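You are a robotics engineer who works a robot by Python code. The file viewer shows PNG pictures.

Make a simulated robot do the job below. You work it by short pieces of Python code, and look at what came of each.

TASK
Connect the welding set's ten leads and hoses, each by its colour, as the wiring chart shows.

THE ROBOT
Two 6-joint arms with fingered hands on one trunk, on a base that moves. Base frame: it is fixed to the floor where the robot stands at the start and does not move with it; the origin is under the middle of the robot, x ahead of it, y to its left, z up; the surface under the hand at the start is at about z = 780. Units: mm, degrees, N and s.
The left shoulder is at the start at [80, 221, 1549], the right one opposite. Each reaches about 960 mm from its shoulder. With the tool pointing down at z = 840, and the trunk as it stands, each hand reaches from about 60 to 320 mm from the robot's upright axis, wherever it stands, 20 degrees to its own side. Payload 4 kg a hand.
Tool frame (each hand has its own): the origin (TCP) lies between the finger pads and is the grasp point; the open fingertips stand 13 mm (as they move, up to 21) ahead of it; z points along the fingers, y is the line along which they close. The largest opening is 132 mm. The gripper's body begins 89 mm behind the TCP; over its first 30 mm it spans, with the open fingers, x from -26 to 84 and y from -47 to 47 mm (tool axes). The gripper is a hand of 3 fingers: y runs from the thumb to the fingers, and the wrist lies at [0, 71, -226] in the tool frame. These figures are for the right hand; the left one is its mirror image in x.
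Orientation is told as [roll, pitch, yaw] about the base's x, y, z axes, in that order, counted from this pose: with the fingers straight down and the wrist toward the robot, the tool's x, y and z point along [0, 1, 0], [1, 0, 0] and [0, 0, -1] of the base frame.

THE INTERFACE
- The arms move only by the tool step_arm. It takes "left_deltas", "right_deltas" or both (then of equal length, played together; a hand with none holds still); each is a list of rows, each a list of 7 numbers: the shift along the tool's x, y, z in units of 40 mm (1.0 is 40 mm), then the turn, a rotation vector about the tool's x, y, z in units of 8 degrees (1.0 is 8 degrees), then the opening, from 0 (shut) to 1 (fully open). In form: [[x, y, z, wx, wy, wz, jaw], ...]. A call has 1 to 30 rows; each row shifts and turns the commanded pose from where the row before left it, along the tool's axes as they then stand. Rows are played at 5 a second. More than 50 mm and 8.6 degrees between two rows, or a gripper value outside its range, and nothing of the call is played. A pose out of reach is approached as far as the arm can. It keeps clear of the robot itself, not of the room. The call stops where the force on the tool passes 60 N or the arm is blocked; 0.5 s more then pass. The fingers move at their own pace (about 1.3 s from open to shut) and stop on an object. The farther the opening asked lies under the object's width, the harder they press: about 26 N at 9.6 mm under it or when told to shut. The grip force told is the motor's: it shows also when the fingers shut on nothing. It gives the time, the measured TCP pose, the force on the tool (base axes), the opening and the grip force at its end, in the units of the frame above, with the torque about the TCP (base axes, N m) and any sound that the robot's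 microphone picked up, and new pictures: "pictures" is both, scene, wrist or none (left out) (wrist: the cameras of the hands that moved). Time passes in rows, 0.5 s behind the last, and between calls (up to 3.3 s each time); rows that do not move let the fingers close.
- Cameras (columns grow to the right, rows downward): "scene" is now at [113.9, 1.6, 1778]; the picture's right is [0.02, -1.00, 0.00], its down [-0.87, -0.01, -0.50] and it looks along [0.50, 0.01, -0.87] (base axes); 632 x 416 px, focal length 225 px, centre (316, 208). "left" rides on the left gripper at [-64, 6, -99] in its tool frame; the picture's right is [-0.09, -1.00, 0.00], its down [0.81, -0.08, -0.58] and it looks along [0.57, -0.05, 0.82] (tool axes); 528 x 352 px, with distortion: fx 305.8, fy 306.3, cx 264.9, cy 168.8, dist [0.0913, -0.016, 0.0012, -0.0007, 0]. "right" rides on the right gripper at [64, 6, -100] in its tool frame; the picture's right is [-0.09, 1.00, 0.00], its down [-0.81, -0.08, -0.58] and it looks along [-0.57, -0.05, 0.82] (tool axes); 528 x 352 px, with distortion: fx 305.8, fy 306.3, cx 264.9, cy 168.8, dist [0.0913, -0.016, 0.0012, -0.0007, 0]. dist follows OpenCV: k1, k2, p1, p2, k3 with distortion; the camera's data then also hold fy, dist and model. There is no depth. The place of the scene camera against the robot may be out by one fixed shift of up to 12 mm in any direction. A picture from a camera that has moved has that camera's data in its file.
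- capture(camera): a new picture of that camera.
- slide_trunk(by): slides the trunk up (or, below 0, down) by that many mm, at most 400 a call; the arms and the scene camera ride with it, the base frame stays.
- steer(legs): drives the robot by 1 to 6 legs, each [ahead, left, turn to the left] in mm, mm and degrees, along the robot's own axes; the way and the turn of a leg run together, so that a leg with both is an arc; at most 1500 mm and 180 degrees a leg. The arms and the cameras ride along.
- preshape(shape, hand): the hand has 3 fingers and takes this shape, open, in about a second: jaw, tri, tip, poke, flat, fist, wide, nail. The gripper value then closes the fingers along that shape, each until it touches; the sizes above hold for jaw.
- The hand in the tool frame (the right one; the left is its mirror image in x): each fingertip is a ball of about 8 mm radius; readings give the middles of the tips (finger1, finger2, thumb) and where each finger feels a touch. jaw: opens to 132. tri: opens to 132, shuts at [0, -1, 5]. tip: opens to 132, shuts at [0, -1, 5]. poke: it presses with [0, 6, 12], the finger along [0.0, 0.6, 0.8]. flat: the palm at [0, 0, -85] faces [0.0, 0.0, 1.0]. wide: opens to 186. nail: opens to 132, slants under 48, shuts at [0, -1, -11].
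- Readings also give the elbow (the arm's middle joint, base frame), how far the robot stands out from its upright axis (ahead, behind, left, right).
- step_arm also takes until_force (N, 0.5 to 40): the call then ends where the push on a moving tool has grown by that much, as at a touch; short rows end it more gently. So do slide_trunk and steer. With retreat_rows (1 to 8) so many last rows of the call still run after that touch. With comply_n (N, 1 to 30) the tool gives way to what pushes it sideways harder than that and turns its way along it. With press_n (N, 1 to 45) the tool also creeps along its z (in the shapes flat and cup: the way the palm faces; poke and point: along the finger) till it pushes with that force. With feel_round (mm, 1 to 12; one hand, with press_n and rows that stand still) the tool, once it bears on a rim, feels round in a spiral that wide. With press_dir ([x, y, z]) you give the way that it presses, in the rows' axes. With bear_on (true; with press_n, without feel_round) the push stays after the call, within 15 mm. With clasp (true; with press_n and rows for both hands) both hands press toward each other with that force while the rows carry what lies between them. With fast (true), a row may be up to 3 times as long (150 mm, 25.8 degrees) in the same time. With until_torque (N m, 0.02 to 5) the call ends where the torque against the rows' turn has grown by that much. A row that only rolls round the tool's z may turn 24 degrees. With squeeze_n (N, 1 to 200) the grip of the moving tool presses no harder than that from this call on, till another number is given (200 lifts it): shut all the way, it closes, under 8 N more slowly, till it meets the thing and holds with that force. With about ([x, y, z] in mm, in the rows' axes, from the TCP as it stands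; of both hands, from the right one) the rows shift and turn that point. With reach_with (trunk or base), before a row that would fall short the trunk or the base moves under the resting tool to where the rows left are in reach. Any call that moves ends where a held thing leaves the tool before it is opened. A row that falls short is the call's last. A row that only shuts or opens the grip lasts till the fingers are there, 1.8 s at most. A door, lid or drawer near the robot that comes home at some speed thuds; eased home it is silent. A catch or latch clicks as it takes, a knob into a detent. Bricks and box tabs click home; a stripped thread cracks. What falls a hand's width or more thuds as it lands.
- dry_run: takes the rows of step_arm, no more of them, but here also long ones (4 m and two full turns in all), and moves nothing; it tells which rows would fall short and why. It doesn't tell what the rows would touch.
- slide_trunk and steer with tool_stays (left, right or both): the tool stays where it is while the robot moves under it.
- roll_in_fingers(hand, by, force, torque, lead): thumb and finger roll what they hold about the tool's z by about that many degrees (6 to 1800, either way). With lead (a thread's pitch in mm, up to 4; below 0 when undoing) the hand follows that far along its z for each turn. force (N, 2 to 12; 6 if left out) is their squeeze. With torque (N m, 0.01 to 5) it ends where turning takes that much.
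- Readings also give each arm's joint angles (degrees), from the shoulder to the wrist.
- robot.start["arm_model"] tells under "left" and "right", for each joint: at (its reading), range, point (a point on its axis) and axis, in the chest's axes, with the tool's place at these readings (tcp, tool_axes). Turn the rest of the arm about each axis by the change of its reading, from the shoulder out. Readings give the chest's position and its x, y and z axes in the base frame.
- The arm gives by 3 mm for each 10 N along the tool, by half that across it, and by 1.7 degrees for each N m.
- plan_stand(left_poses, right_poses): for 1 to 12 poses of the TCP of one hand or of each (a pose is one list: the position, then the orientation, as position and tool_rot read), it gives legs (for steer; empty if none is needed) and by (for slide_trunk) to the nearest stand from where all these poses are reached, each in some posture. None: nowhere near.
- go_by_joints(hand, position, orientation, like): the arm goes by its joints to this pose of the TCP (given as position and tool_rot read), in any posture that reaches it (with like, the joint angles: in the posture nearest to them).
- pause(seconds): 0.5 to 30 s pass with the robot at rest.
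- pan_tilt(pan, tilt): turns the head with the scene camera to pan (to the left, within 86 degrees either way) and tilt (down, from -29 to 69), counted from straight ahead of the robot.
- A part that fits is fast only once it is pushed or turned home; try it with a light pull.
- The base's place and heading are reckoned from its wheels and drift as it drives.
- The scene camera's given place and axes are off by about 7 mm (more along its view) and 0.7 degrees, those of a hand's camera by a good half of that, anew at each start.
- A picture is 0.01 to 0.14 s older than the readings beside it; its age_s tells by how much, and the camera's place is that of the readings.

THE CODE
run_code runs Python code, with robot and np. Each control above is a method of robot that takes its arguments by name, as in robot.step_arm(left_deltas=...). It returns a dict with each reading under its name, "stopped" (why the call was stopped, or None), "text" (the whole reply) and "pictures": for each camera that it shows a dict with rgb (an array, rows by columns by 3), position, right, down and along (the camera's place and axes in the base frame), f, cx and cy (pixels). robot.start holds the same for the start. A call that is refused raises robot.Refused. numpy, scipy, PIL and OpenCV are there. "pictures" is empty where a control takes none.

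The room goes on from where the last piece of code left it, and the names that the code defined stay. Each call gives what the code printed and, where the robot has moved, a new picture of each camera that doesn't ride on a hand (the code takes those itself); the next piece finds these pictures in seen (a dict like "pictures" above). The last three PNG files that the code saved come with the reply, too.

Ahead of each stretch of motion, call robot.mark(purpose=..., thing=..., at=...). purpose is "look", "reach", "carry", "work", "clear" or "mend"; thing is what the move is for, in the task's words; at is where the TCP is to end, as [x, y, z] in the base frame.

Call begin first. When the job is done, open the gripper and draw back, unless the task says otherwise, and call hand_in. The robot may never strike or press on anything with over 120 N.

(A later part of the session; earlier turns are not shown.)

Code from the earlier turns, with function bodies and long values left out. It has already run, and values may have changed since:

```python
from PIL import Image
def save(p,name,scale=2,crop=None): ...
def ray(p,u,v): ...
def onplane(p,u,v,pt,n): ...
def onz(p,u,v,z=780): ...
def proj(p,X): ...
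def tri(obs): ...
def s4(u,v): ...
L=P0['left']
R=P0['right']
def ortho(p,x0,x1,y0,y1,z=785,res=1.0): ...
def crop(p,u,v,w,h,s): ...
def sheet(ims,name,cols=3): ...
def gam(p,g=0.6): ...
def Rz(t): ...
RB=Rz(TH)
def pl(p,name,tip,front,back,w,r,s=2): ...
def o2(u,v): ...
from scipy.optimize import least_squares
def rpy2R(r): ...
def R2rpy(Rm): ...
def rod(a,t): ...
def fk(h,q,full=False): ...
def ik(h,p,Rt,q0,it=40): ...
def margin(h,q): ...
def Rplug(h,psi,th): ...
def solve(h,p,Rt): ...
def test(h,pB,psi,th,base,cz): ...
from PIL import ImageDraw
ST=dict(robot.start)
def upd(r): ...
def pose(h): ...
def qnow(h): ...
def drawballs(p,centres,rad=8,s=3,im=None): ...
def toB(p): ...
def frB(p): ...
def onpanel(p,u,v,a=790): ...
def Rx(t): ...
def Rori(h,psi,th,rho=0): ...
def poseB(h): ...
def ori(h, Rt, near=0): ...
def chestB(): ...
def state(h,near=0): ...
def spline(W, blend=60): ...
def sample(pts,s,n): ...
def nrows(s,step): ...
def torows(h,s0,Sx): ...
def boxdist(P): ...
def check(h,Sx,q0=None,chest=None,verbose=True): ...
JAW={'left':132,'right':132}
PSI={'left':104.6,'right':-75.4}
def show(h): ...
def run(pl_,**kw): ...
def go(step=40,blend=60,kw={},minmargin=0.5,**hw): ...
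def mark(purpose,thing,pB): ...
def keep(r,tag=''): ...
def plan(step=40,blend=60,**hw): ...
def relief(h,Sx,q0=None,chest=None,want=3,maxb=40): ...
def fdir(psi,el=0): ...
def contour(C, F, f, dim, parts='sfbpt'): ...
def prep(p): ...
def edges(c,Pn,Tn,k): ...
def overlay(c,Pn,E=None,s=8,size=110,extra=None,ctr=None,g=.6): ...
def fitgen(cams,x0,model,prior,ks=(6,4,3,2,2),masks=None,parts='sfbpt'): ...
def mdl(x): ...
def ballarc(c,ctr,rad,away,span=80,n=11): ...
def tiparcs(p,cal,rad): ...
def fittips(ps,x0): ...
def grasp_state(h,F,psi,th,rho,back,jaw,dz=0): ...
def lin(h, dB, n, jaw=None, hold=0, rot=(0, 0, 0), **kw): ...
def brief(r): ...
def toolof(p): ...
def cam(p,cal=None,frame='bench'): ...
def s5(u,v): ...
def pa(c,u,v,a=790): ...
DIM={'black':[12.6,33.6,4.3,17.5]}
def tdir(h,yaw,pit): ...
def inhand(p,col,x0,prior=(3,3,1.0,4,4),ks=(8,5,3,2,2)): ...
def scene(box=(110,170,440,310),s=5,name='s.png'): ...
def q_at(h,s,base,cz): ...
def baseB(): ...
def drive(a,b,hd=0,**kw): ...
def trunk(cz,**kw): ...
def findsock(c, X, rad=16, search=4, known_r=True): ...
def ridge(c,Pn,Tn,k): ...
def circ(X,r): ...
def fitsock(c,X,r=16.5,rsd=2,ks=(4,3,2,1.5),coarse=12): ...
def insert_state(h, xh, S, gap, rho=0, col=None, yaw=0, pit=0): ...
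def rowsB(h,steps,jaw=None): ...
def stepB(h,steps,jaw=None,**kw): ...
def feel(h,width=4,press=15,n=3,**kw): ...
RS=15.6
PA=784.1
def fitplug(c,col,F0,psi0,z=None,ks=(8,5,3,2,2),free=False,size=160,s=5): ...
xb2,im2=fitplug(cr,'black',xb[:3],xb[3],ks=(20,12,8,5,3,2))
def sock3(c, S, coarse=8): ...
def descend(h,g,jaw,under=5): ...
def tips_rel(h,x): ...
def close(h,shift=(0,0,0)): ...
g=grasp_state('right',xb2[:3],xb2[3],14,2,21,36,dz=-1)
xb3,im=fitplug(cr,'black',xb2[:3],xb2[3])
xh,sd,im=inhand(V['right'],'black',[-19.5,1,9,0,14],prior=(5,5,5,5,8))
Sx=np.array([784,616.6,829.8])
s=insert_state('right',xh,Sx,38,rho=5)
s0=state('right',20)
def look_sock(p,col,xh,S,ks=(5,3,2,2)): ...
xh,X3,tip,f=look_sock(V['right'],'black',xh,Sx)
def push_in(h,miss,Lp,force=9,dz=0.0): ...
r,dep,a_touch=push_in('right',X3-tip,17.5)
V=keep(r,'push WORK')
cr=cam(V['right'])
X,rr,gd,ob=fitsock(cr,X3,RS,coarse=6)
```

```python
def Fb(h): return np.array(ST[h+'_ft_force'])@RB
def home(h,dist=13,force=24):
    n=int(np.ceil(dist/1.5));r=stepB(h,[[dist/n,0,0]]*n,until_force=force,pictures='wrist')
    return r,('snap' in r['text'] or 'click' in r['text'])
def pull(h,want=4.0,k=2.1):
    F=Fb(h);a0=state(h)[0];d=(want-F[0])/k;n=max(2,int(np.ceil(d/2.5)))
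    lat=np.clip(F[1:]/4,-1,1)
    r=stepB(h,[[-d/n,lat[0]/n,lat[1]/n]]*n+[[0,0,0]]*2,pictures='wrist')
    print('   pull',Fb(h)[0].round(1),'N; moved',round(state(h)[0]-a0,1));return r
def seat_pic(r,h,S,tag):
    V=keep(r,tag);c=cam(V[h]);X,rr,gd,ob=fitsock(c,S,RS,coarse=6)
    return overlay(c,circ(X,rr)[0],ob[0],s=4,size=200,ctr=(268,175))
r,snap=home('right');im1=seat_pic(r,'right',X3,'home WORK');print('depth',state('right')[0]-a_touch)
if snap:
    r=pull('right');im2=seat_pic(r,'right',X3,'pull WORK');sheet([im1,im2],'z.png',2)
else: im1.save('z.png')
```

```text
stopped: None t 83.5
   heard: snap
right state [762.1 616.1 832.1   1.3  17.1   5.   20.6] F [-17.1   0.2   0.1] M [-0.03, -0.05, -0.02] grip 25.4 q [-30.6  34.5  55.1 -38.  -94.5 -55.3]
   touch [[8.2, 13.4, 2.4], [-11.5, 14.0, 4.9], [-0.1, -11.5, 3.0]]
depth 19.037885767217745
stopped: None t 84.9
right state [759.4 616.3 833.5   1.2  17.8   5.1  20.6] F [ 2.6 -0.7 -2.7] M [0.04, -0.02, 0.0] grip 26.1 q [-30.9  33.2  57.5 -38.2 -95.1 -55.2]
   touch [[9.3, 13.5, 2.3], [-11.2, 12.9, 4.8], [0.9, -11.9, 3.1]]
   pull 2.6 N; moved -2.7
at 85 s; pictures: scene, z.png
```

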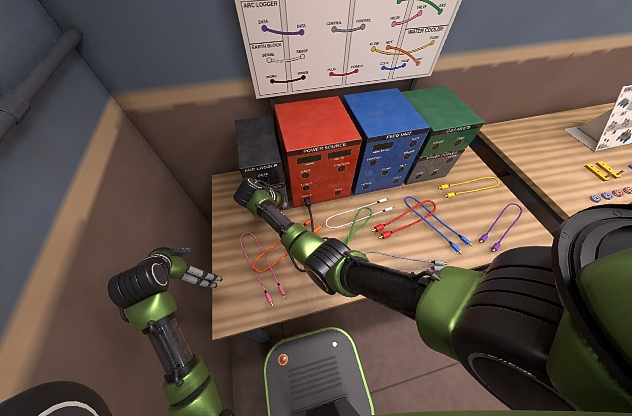

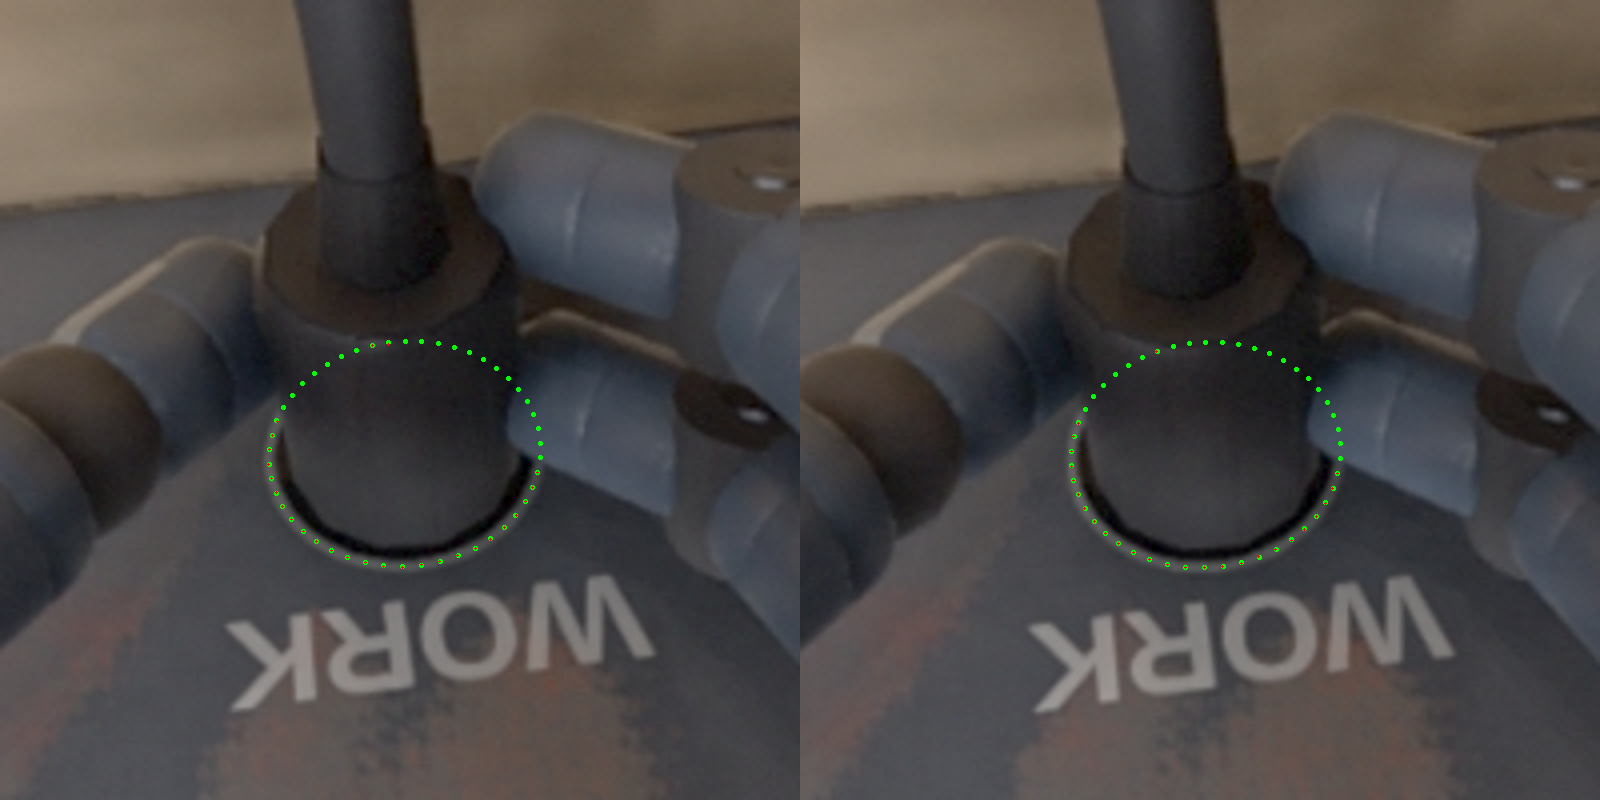

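```python
def orthoB(p,a0=330,a1=830,b0=-520,b1=920,z=788,res=0.85,name=None,g=0.8):
    c=cam(p);im=Image.fromarray(ortho(gam(c,g),a0,a1,b0,b1,z,res));d=ImageDraw.Draw(im)
    for a in range(int(np.ceil(a0/100))*100,int(a1),100):
        d.line([0,(a1-a)/res,12,(a1-a)/res],fill=(255,255,255));d.text((14,(a1-a)/res-5),str(a),fill=(255,255,255))
    for b in range(int(np.ceil(b0/100))*100,int(b1),100):
        d.line([(b1-b)/res,0,(b1-b)/res,12],fill=(255,255,255));d.text(((b1-b)/res-8,14),str(b),fill=(255,255,255))
    if name: im.save(name)
    return im
def snap_(c): 
    V=keep(robot.capture(camera=c),'cap');return V[c]
S4=snap_('scene');orthoB(S4,name='o.png')
Vl=snap_('left');save(gam(Vl,.7),'l.png',2.5)
```

```text
at 85 s; pictures: o.png, l.png
```

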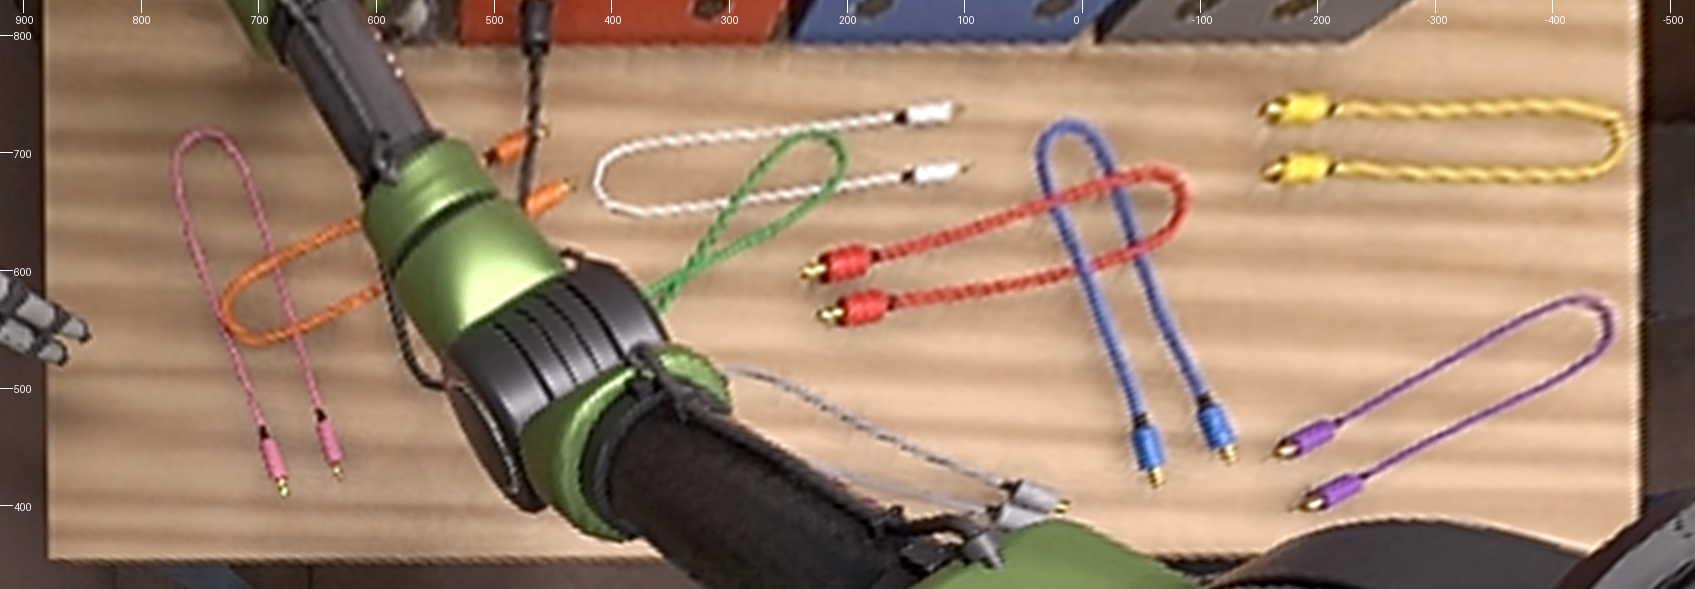

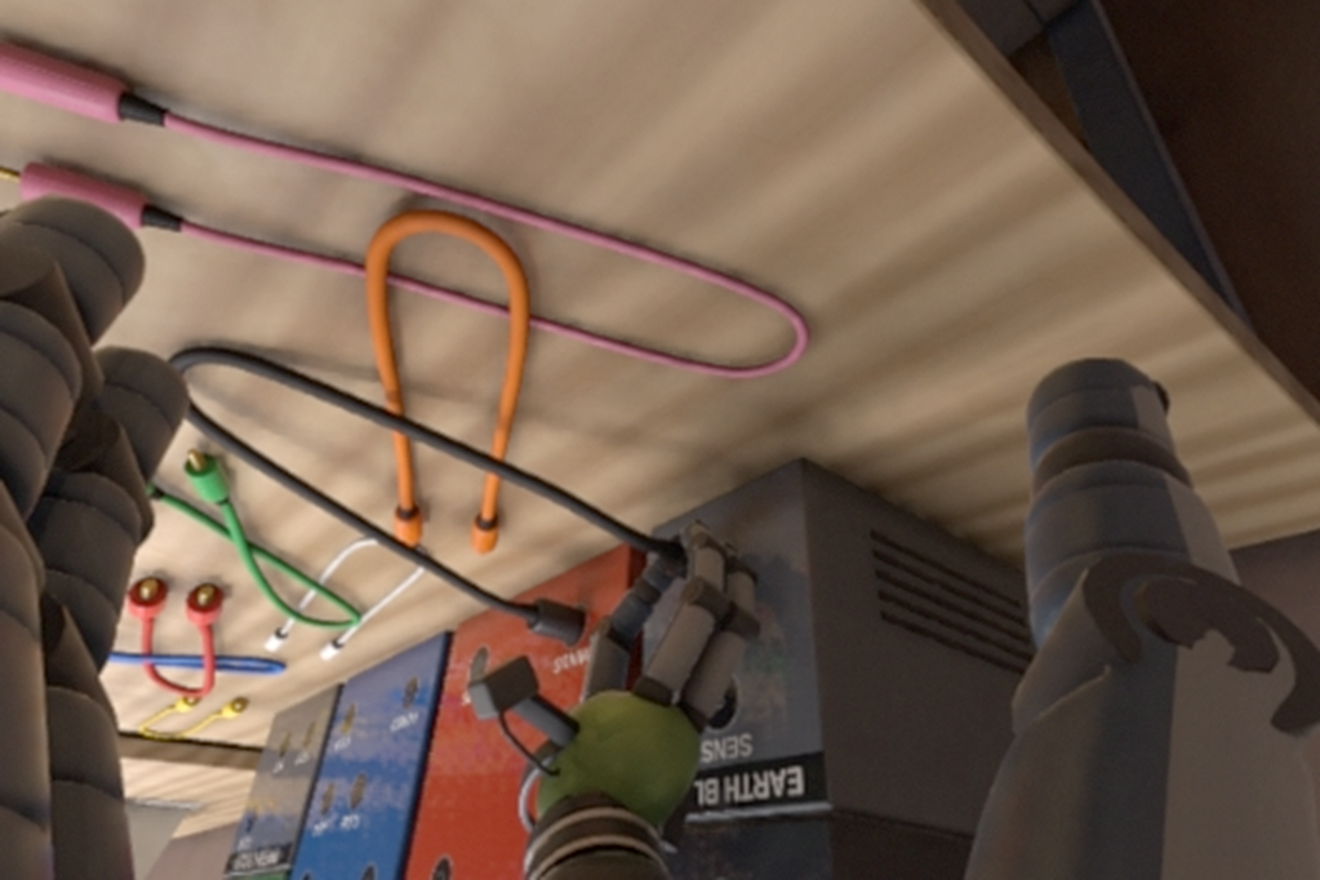

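```python
def ikpos(h,p,q):
    q=np.array(q,float)
    for k in range(30):
        pc,Rc,pts,axs=fk(h,q,True);e=p-pc
        if np.linalg.norm(e)<0.05: break
        J=np.cross(axs[:3],pc-pts[:3]).T
        dq=np.degrees(J.T@np.linalg.solve(J@J.T+25*np.eye(3),e));q[:3]+=dq*min(1,20/np.abs(dq).max())
    return q,np.linalg.norm(e)
def qfor(h,s,chest=None):
    cp,C=chest or chestB();q=solve(h,C.T@(np.array(s[:3],float)-cp),C.T@Rori(h,*s[3:6]));assert q is not None,('no IK',s);return q
def planj(h,W,step=40,blend=70,n=None):
    # waypoints [a,b,z,psi,th,rho,jaw] or [a,b,z]; the wrist joints are interpolated
    cp,C=chestB();s0=state(h,PSI[h]);s0[6]=JAW[h]
    q0,_=ik(h,C.T@(s0[:3]-cp),C.T@Rori(h,*s0[3:6]),qnow(h))
    pos=np.array([s0[:3]]+[w[:3] for w in W],float);L_=np.r_[0,np.cumsum(np.linalg.norm(np.diff(pos,axis=0),axis=1)+1e-3)]
    ki=[0]+[i+1 for i,w in enumerate(W) if len(w)>3]
    kv=np.array([np.r_[q0[3:],s0[6]]]+[np.r_[qfor(h,w)[3:],w[6]] for w in W if len(w)>3])
    Wq=np.c_[pos,np.stack([np.interp(L_,L_[ki],kv[:,k]) for k in range(4)],1)]
    sp=spline(Wq,blend);fixed=n is not None;n=n or nrows(sp[1],step)
    while True:
        q=q0.copy();Sx=[];ps=s0[3]
        for w in sample(*sp,n):
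            q[3:]=w[3:6];q,e=ikpos(h,C.T@(w[:3]-cp),q);assert e<1,('pos out of reach',w)
            o=ori(h,C@fk(h,q)[1],ps);ps=o[0];Sx.append(np.r_[w[:3],o,w[6]])
        Sx=np.array(Sx);rows=torows(h,s0,Sx);A=np.array(rows)
        if np.linalg.norm(A[:,:3],axis=1).max()<1.22 and np.linalg.norm(A[:,3:6],axis=1).max()<1.06: return Sx,rows
        assert not fixed
        n+=max(1,n//10)
def goj(step=40,blend=70,kw={},minmargin=0.5,dry=False,**hw):
    pl_={h:planj(h,W,step,blend) for h,W in hw.items()}
    n=max(len(v[1]) for v in pl_.values())
    pl_={h:(v if len(v[1])==n else planj(h,hw[h],step,blend,n)) for h,v in pl_.items()}
    for h in pl_:
        Q,e,mg=check(h,pl_[h][0])
        assert dry or (e<2 and mg>minmargin),'infeasible'
    return pl_ if dry else run(pl_,**kw)
for base in ((110,30),(110,60)):
  for cz in (1380,):
    print(base,cz)
    for s in ([462,-52,797,-165,12,0],[480,-110,797,-160,12,0],[465,-52,880,-165,12,0],[762,-70,833,0,11,0],[762,48,833,0,11,5],[660,-20,1380,10,80,0]): print('   ',s,q_at('right',s,base,cz))
for base in ((110,200),(110,260)):
  for cz in (1350,1380):
    print(base,cz)
    for s in ([605,195,797,103,13,0],[565,180,797,97,13,0],[762,322,833,0,12,8],[762,188,833,0,12,0],[762,322,983,0,12,0]): print('   ',s,q_at('right',s,base,cz))
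s=state('right',0)
JAW['right']=42
pl_=goj(right=[[s[0]-12,s[1],s[2]+45,1,17,5,42],[600,560,950],[480,535,900,-165,12,0,36]],dry=True);print(pl_['right'][0][::2]);JAW['right']=0
```

```text
(110, 30) 1380
    [462, -52, 797, -165, 12, 0] ([-14.0, -5.0, 104.0, 42.0, -106.0, 103.0], 9)
    [480, -110, 797, -160, 12, 0] ([-5.0, -3.0, 102.0, 40.0, -115.0, 92.0], 0)
    [465, -52, 880, -165, 12, 0] ([-14.0, -3.0, 115.0, 46.0, -117.0, 113.0], -2)
    [762, -70, 833, 0, 11, 0] ([-20.0, 30.0, 63.0, -41.0, -97.0, -70.0], 18)
    [762, 48, 833, 0, 11, 5] ([-29.0, 39.0, 49.0, -35.0, -97.0, -58.0], 18)
    [660, -20, 1380, 10, 80, 0] ([-40.0, 32.0, 140.0, -70.0, -95.0, -90.0], 7)
(110, 60) 1380
    [462, -52, 797, -165, 12, 0] ([-9.0, -6.0, 105.0, 41.0, -110.0, 99.0], 5)
    [480, -110, 797, -160, 12, 0] ([-0.0, -4.0, 102.0, 39.0, -118.0, 87.0], -3)
    [465, -52, 880, -165, 12, 0] ([-9.0, -4.0, 116.0, 46.0, -120.0, 110.0], -5)
    [762, -70, 833, 0, 11, 0] ([-17.0, 28.0, 66.0, -41.0, -96.0, -73.0], 19)
    [762, 48, 833, 0, 11, 5] ([-26.0, 35.0, 54.0, -36.0, -97.0, -62.0], 18)
    [660, -20, 1380, 10, 80, 0] ([-36.0, 32.0, 143.0, -65.0, -96.0, -92.0], 4)
(110, 200) 1350
    [605, 195, 797, 103, 13, 0] ([-23.0, 1.0, 102.0, 4.0, -62.0, -166.0], 6)
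    [565, 180, 797, 97, 13, 0] ([-25.0, -6.0, 109.0, -2.0, -62.0, -157.0], 15)
    [762, 322, 833, 0, 12, 8] ([-36.0, 52.0, 30.0, -32.0, -94.0, -48.0], 15)
    [762, 188, 833, 0, 12, 0] ([-28.0, 36.0, 57.0, -41.0, -102.0, -63.0], 13)
    [762, 322, 983, 0, 12, 0] ([-38.0, 55.0, 48.0, -42.0, -116.0, -62.0], -1)
(110, 200) 1380
    [605, 195, 797, 103, 13, 0] ([-23.0, 1.0, 97.0, 4.0, -57.0, -166.0], 6)
    [565, 180, 797, 97, 13, 0] ([-25.0, -6.0, 104.0, -2.0, -57.0, -157.0], 15)
    [762, 322, 833, 0, 12, 8] None
    [762, 188, 833, 0, 12, 0] ([-28.0, 37.0, 51.0, -40.0, -98.0, -60.0], 17)
    [762, 322, 983, 0, 12, 0] ([-38.0, 54.0, 44.0, -41.0, -112.0, -59.0], 3)
(110, 260) 1350
    [605, 195, 797, 103, 13, 0] ([-14.0, -2.0, 105.0, 10.0, -63.0, -175.0], -3)
    [565, 180, 797, 97, 13, 0] ([-15.0, -9.0, 112.0, 5.0, -62.0, -168.0], 4)
    [762, 322, 833, 0, 12, 8] ([-32.0, 41.0, 50.0, -33.0, -99.0, -56.0], 16)
    [762, 188, 833, 0, 12, 0] ([-23.0, 31.0, 66.0, -42.0, -101.0, -70.0], 14)
    [762, 322, 983, 0, 12, 0] ([-34.0, 47.0, 63.0, -45.0, -118.0, -71.0], -3)
(110, 260) 1380
    [605, 195, 797, 103, 13, 0] ([-14.0, -2.0, 100.0, 11.0, -58.0, -176.0], -4)
    [565, 180, 797, 97, 13, 0] ([-15.0, -9.0, 107.0, 6.0, -57.0, -169.0], 3)
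    [762, 322, 833, 0, 12, 8] ([-32.0, 42.0, 43.0, -32.0, -94.0, -53.0], 21)
    [762, 188, 833, 0, 12, 0] ([-23.0, 31.0, 60.0, -41.0, -97.0, -66.0], 18)
    [762, 322, 983, 0, 12, 0] ([-34.0, 46.0, 60.0, -43.0, -115.0, -68.0], 0)
right rows 37 ik err 0.0 min margin -1.5 at 36 [ -17.2    1.5  114.1   46.5 -116.5  117.8] end [ -17.2    1.5  114.1   46.5 -116.5  117.8] clear [ 34.   43.3 100.5  12.4  47.6 327.6 205.1]
[[ 757.6  616.3  840.3    1.2   17.8    5.1   42. ]
 [ 740.   613.3  880.2   -3.    21.3   10.2   41.8]
 [ 723.9  607.4  889.9  -10.6   25.8   19.5   41.5]
 [ 708.7  601.5  897.3  -18.6   27.1   28.    41.1]
 [ 693.4  595.7  904.7  -27.9   25.9   35.6   40.8]
 [ 678.1  589.9  912.1  -38.9   21.9   41.9   40.4]
 [ 662.9  584.   919.5  -52.    15.2   46.6   40.1]
 [ 647.6  578.2  926.9  -67.     6.4   49.1   39.7]
 [ 632.4  572.4  934.3  -82.6   -3.1   49.2   39.3]
 [ 617.1  566.5  941.7  -97.3  -11.8   47.    39. ]
 [ 601.6  561.2  946.1 -109.8  -18.    42.7   38.6]
 [ 585.7  557.   943.9 -119.5  -20.8   36.6   38.3]
 [ 569.4  553.6  937.3 -127.2  -20.7   29.9   37.9]
 [ 553.2  550.2  930.5 -134.2  -18.6   23.1   37.6]
 [ 536.9  546.9  923.7 -140.8  -14.8   16.5   37.2]
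 [ 520.7  543.5  916.9 -147.3   -9.4   10.6   36.9]
 [ 504.4  540.1  910.2 -154.1   -2.2    5.4   36.5]
 [ 488.1  536.7  903.4 -161.3    6.8    1.4   36.2]
 [ 480.   535.   900.  -165.    12.    -0.    36. ]]
at 85 s; pictures: none, as the robot has not moved
```

```python
def release(h,jaw):
    r=stepB(h,[[0,0,0]],jaw=jaw,pictures='none');return r
mark('clear','black lead',[745,616,880])
r=release('right',40)
s=state('right',0)
mark('reach','blue lead',[462,-52,797])
r=goj(step=46,right=[[s[0]-12,s[1],s[2]+45,1,17,5,40],[600,570,950],[490,545,878,-165,11,0,34]],kw=dict(pictures='none'))
r=drive(110,0)
V=keep(robot.capture(camera='right'),'pre blue1');V.update(keep(robot.capture(camera='left'),'pre blue1'))
save(gam(V['left'],.7),'l.png',2);save(gam(V['right'],.7),'r.png',2)
S4=snap_('scene');orthoB(S4,name='o.png')
```

```text
stopped: None t 87.0
right state [759.2 616.3 833.5   1.2  17.5   5.1  38.7] F [-0.  -0.7  0.6] M [0.0, 0.02, -0.01] grip 0.1 q [-30.8  33.5  57.  -38.1 -95.  -55.2]
   touch None
right rows 37 ik err 0.0 min margin 2.4 at 36 [ -18.     2.   109.6   44.7 -112.6  114.5] end [ -18.     2.   109.6   44.7 -112.6  114.5] clear [ 33.7  42.8 100.3  12.6  46.9 327.4 204.6]
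stopped: None t 95.3
right state [ 489.1  545.5  875.7 -165.1   10.6    0.2   33.8] F [-0.3  0.   0.7] M [-0.04, -0.01, 0.03] grip 0.1 q [ -18.5    1.1  110.8   44.3 -112.   114.6]
stopped: None t 98.7
base [110.8   0.4   0.2]
left state [540.3 262.6 939.3 -54.6  22.1  -0.1 131.9] F [-0.7 -0.2  0.1] M [-0.03, 0.0, 0.0] grip 0.1 q [  15.7  -15.4  136.     3.3  -75.8 -151.9]
right state [ 492.1  -42.9  876.2 -164.8   10.7    0.4   33.8] F [ 0.8 -1.1  0.6] M [-0.01, -0.0, 0.02] grip 0.0 q [ -18.5    1.1  110.8   44.3 -112.   114.7]
at 99 s; pictures: scene, l.png, r.png, o.png
```

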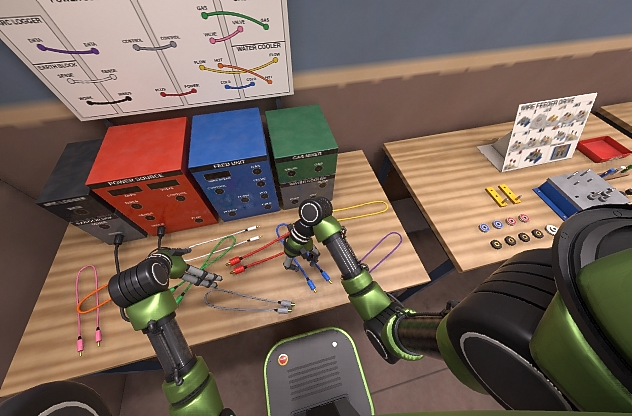

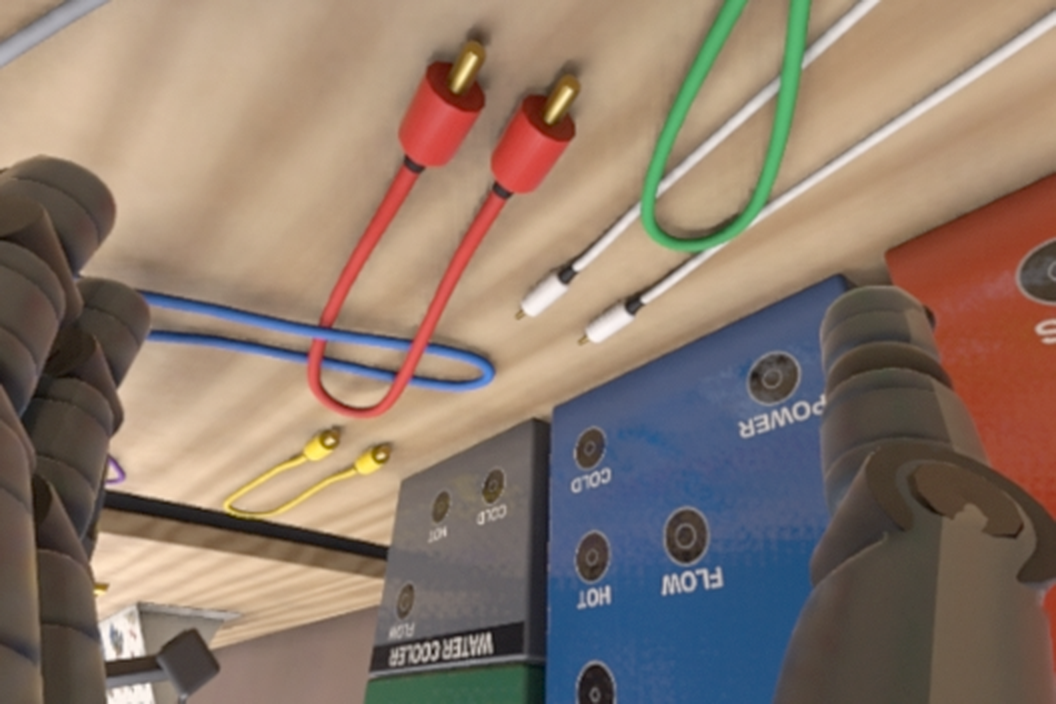

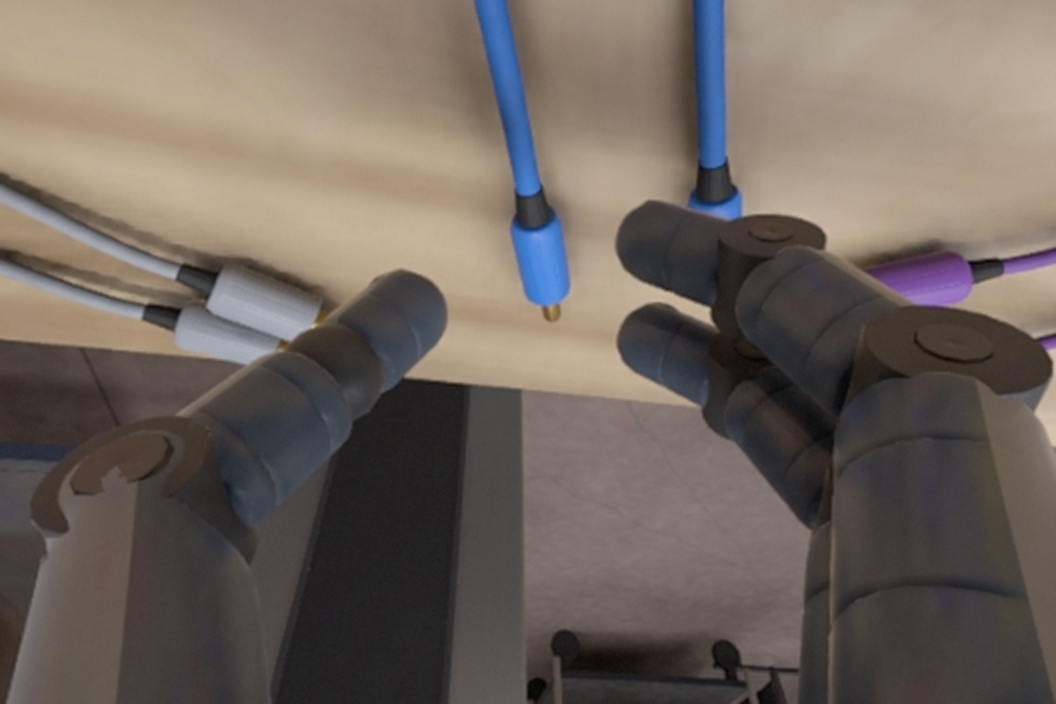

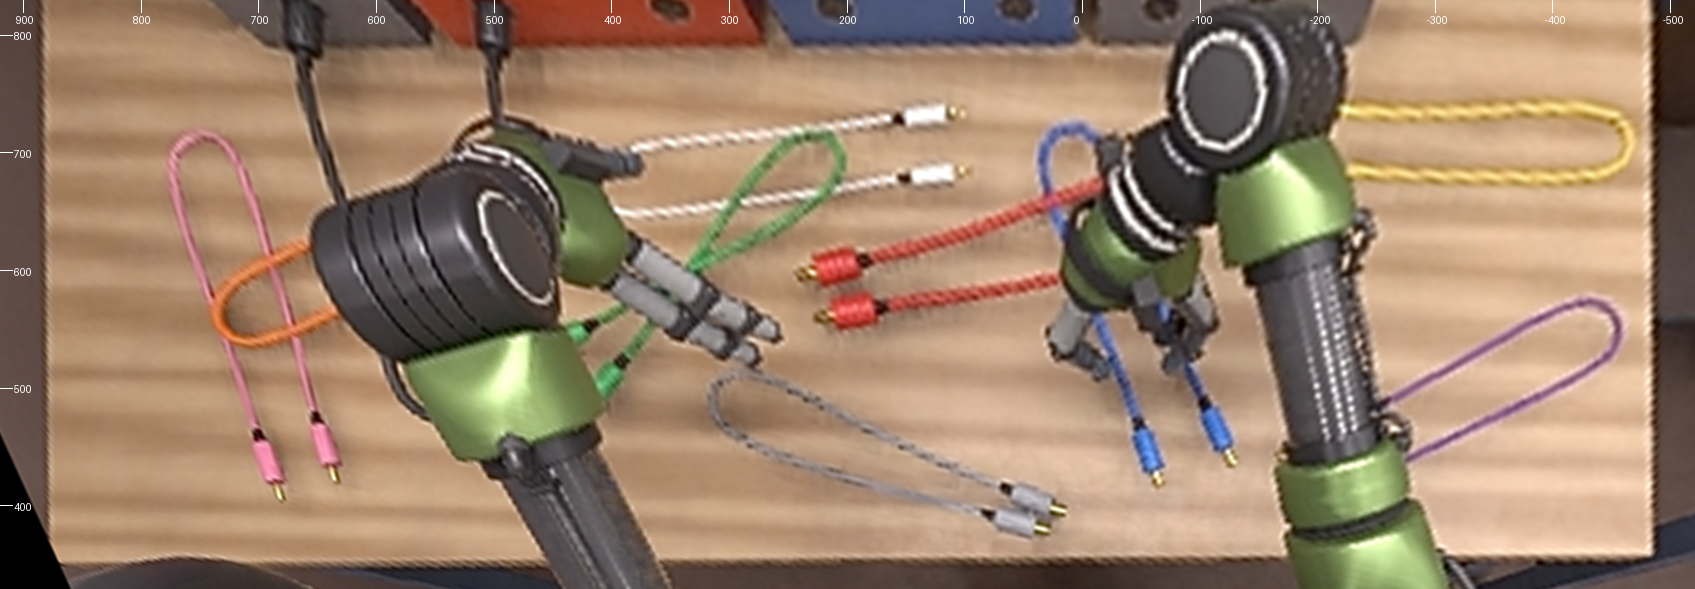

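```python
DIM['blue']=[9,36,3.6,17]
cr=cam(V['right'])
F0=onz(cr,549/2,296/2,789);B0=onz(cr,534/2,222/2,789);print(F0,np.degrees(np.arctan2(*(F0-B0)[[1,0]])))
x,im=fitplug(cr,'blue',F0,-165,free=True,ks=(6,4,3,2,2),size=100,s=8);print(x)
cR0=cam(R);xx,im2=fitplug(cR0,'blue',onz(cR0,44/2,172/2,789),-175,free=True,ks=(4,3,2,2),size=100,s=8);print(xx)
cL0=cam(L);xx,im3=fitplug(cL0,'blue',onz(cL0,686/2,169/2,789),-63,free=True,ks=(4,3,2,2),size=100,s=8);print('orange',xx)
sheet([im,im2,im3],'z.png',2)
cl=cam(V['left'])
for n,uv in dict(POWER=(774,378),fCOLD=(590,447),fHOT=(592,556),fFLOW=(686,535),cCOLD=(492,485),cHOT=(440,506),cFLOW=(405,601)).items():
    print(n,sock3(cl,pa(cl,uv[0]/2,uv[1]/2,784),3)[:4])
```

```text
[421.5 -65.5 789. ] -160.12543479840417
[ 424.8  -63.9  789.  -160.9    8.6   35.2    3.4   14.5]
[ 435.5  -60.6  789.  -176.     8.4   34.2    3.4   13.7]
orange [660.3 437.4 789.  -63.9   8.3  35.9   1.5  13.1]
POWER (array([782.1, 193.9, 830.7]), np.float64(1.0), array([784. , 192.9, 829.6]), np.float64(15.701082669714701))
fCOLD (array([780.3,  50.9, 831.5]), np.float64(1.0), array([784. ,  47.3, 829.3]), np.float64(15.796266907427148))
fHOT (array([780.8,  50.6, 905.6]), np.float64(1.0), array([784. ,  47.4, 904.5]), np.float64(15.769300229584283))
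fFLOW (array([783. , 123.4, 905. ]), np.float64(1.0), array([784. , 122.6, 904.6]), np.float64(15.652708607189078))
cCOLD (array([737.5,  -5.4, 858.7]), np.float64(0.7083333333333334), array([784. , -69.5, 831.4]), np.float64(18.471769440016715))
cHOT (array([752.2, -96.9, 848.3]), np.float64(0.8333333333333334), array([ 784. , -149.2,  829.5]), np.float64(17.456897064603368))
cFLOW (array([701.4, -42.4, 936.8]), np.float64(0.625), array([ 784. , -189.5,  910. ]), np.float64(21.562856483512416))
at 99 s; pictures: z.png
```

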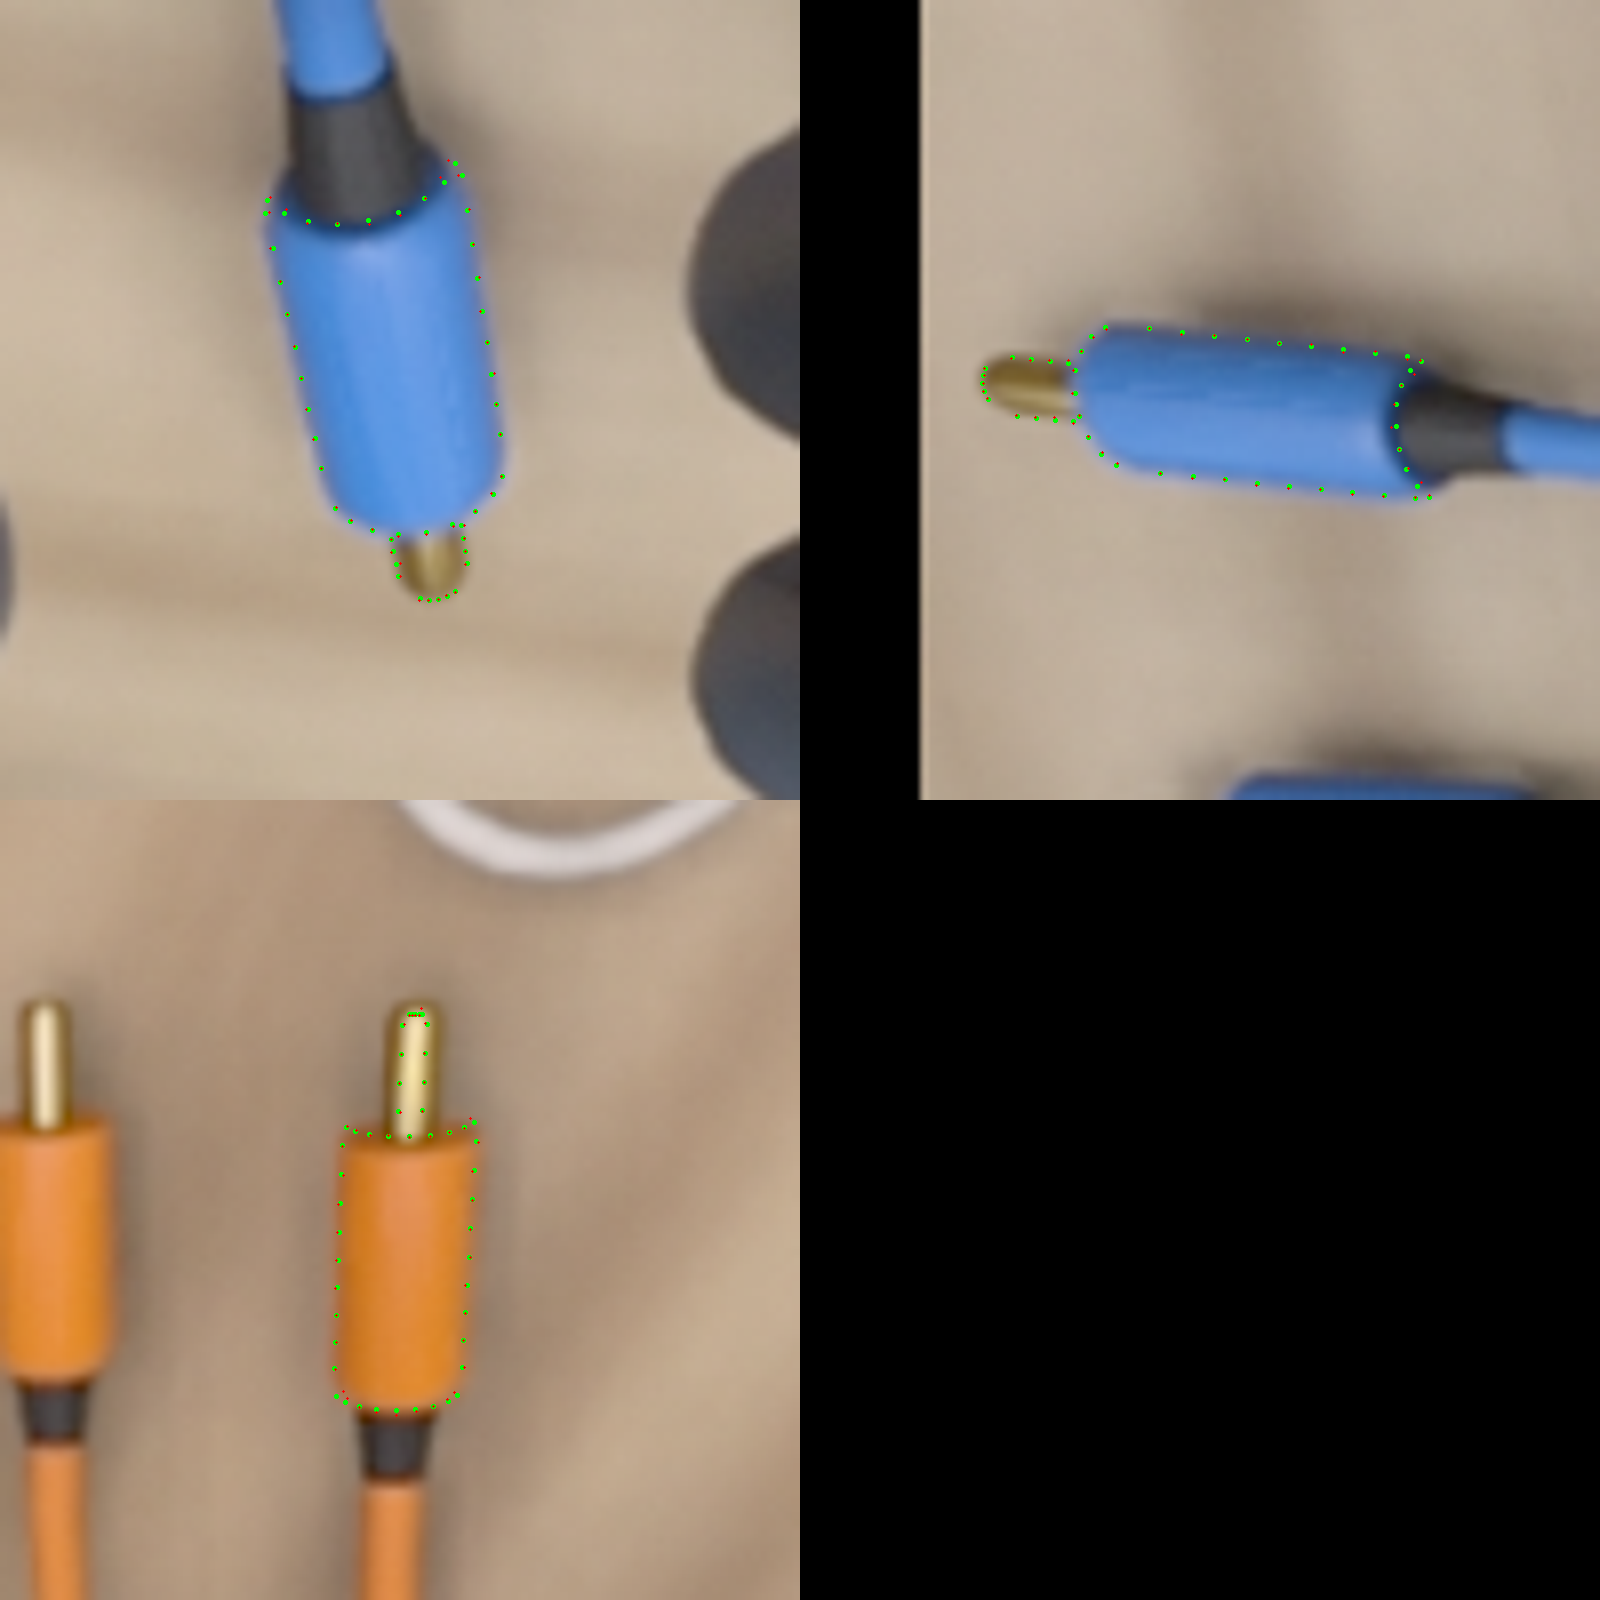

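```python
DIM['blue']=[8.6,34,3.4,14.5]
def gstate(h,x,th,rho,back,jaw):
    # TCP over the plug with the fingertips just on the top
    Rt=Rori(h,x[3],th,rho);sg=1 if h=='right' else -1
    low=min((Rt@np.array(v))[2] for v in ([5*sg,-(jaw/2+11),15],[13.5*sg,jaw/2+9,14.2]))
    zt=779.7-low;G=np.array(x[:3],float)-back*fdir(x[3]);zz=(zt-G[2])/-Rt[2,2]
    return np.r_[G-Rt@[0,0,zz],x[3],th,rho,jaw]
def approach(h,col,x,th,rho,back,jaw,up=26,via=[],free=False,mover=None,**kw):
    g=gstate(h,x,th,rho,back,jaw);g1=g.copy();g1[2]+=up;g1[:3]-=0.2*up*fdir(x[3])
    mark('reach',col+' lead',g)
    r=(mover or go)(**{h:via+[g1]},kw=dict(pictures='wrist'),**kw)
    c=cam(keep(r,'pre '+col)[h]);x2,im=fitplug(c,col,x[:3],x[3],ks=(14,10,6,4,3,2),free=free);print('plug',x2)
    return x2,im,c
def settle(h,col,x,th,rho,back,jaw):
    g=gstate(h,x,th,rho,back,jaw);r=descend(h,g,jaw)
    c=cam(keep(r,'at '+col)[h]);x3,im=fitplug(c,col,x[:3],x[3]);print('plug',x3);tips_rel(h,x3);return x3,im
x2,im,c=approach('right','blue',np.r_[x[:2],788.3,x[3]],10.5,0.5,21,30,step=25,free=True)
im.save('z.png')
```

```text
right rows 5 ik err 0.0 min margin 3.4 at 0 [ -18.5    1.1  109.7   44.  -111.6  113.7] end [ -19.3   -5.7  108.5   42.  -107.5  105.8] clear [245.1 224.1 195.5 281.3 187.5 488.1 355.3]
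stopped: None t 100.2
right state [ 449.5  -56.6  821.1 -160.9   10.3    0.6   30.4] F [ 0.7  0.1 -0.4] M [0.01, 0.01, -0.01] grip 0.0 q [ -19.5   -6.3  109.5   41.8 -107.5  105.9]
plug [ 425.1  -64.8  788.6 -161.1    8.7   35.     8.2    2.5]
at 100 s; pictures: scene, z.png
```

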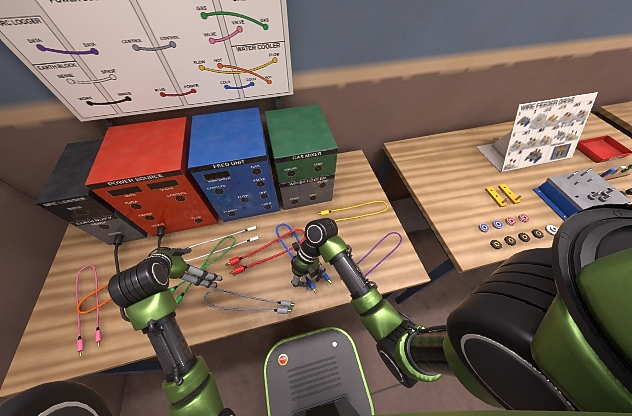

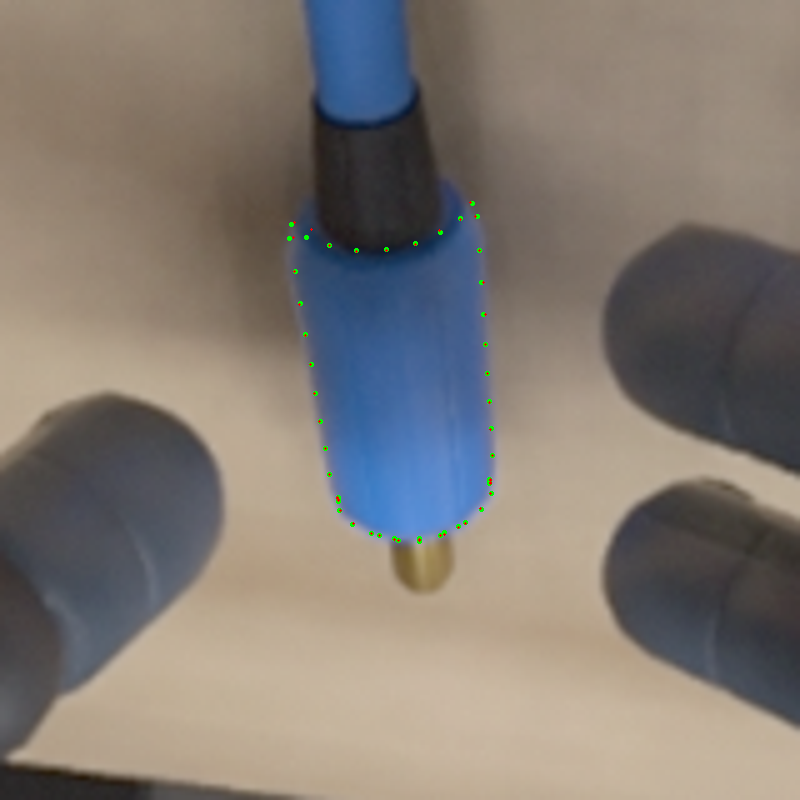

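```python
def fitgen(cams,x0,model,prior,ks=(6,4,3,2,2),masks=None,parts='sfbpt'):
    x=np.array(x0,float);x0=x.copy();prior=np.array(prior,float)
    for k in ks:
        obs=[];pp=parts if k<=3 else ''.join(ch for ch in parts if ch in 'sfb')
        for i,c in enumerate(cams):
            Pn,Tn,tag=contour(c['position'],*model(x),pp);E,n,w=edges(c,Pn,Tn,k)
            obs.append((E,n,w))
        def res(x):
            o=[]
            for c,(E,n,w) in zip(cams,obs):
                Pn=contour(c['position'],*model(x),pp)[0];e=((proj(c,Pn)-E)*n).sum(1)*w
                sc=max(0.6,k/4);o.append(np.sign(e)*sc*np.sqrt(np.log1p((e/sc)**2))/0.6)
            return np.r_[np.concatenate(o),(x-x0)/prior]
        so=least_squares(res,x,x_scale=np.minimum(prior,1));x=so.x
    sd=np.sqrt(np.diag(np.linalg.inv(so.jac.T@so.jac)))
    return x,sd,obs
x2,im0=fitplug(c,'blue',x2[:3],x2[3],free=True,ks=(3,2,2));print(x2)
DIM['blue']=list(x2[4:8])
x3,im=settle('right','blue',x2,10.5,0.5,21,28)
sheet([im0,im],'z.png',2)
```

```text
[ 425.   -64.8  788.6 -161.     8.7   34.8    3.4   14.3]
right rows 11 ik err 0.0 min margin 8.0 at 0 [ -19.2   -6.   108.    41.7 -107.   105.1] end [ -19.1   -6.6  104.3   41.  -103.8  102.2] clear [286.3 264.  237.3 321.3 225.5 533.5 397. ]
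stopped: stopped in row 10 (right hand): the force on the tool changed by as much as was asked; the commanded pose now lies on the row's line, as far along as the tool got t 102.6
   stopped in row 10 (right hand): the force on the tool changed by as much as was asked; the commanded pose now lies on the row's line, as far along as the tool got
right state [ 447.4  -55.8  797.5 -161.    10.9    0.4   28.4] F [-0.9 -0.3 -0.6] M [-0.0, -0.03, 0.0] grip 0.1 q [ -19.5   -6.9  105.8   41.4 -104.7  103.4]
   touch None
plug [ 425.7  -64.1  788.7 -161. ]
   along -33.4 side 21.8 up 2.0
   along -10.1 side 21.2 up 6.0
   along -22.5 side -23.9 up 5.8
at 103 s; pictures: scene, z.png
```

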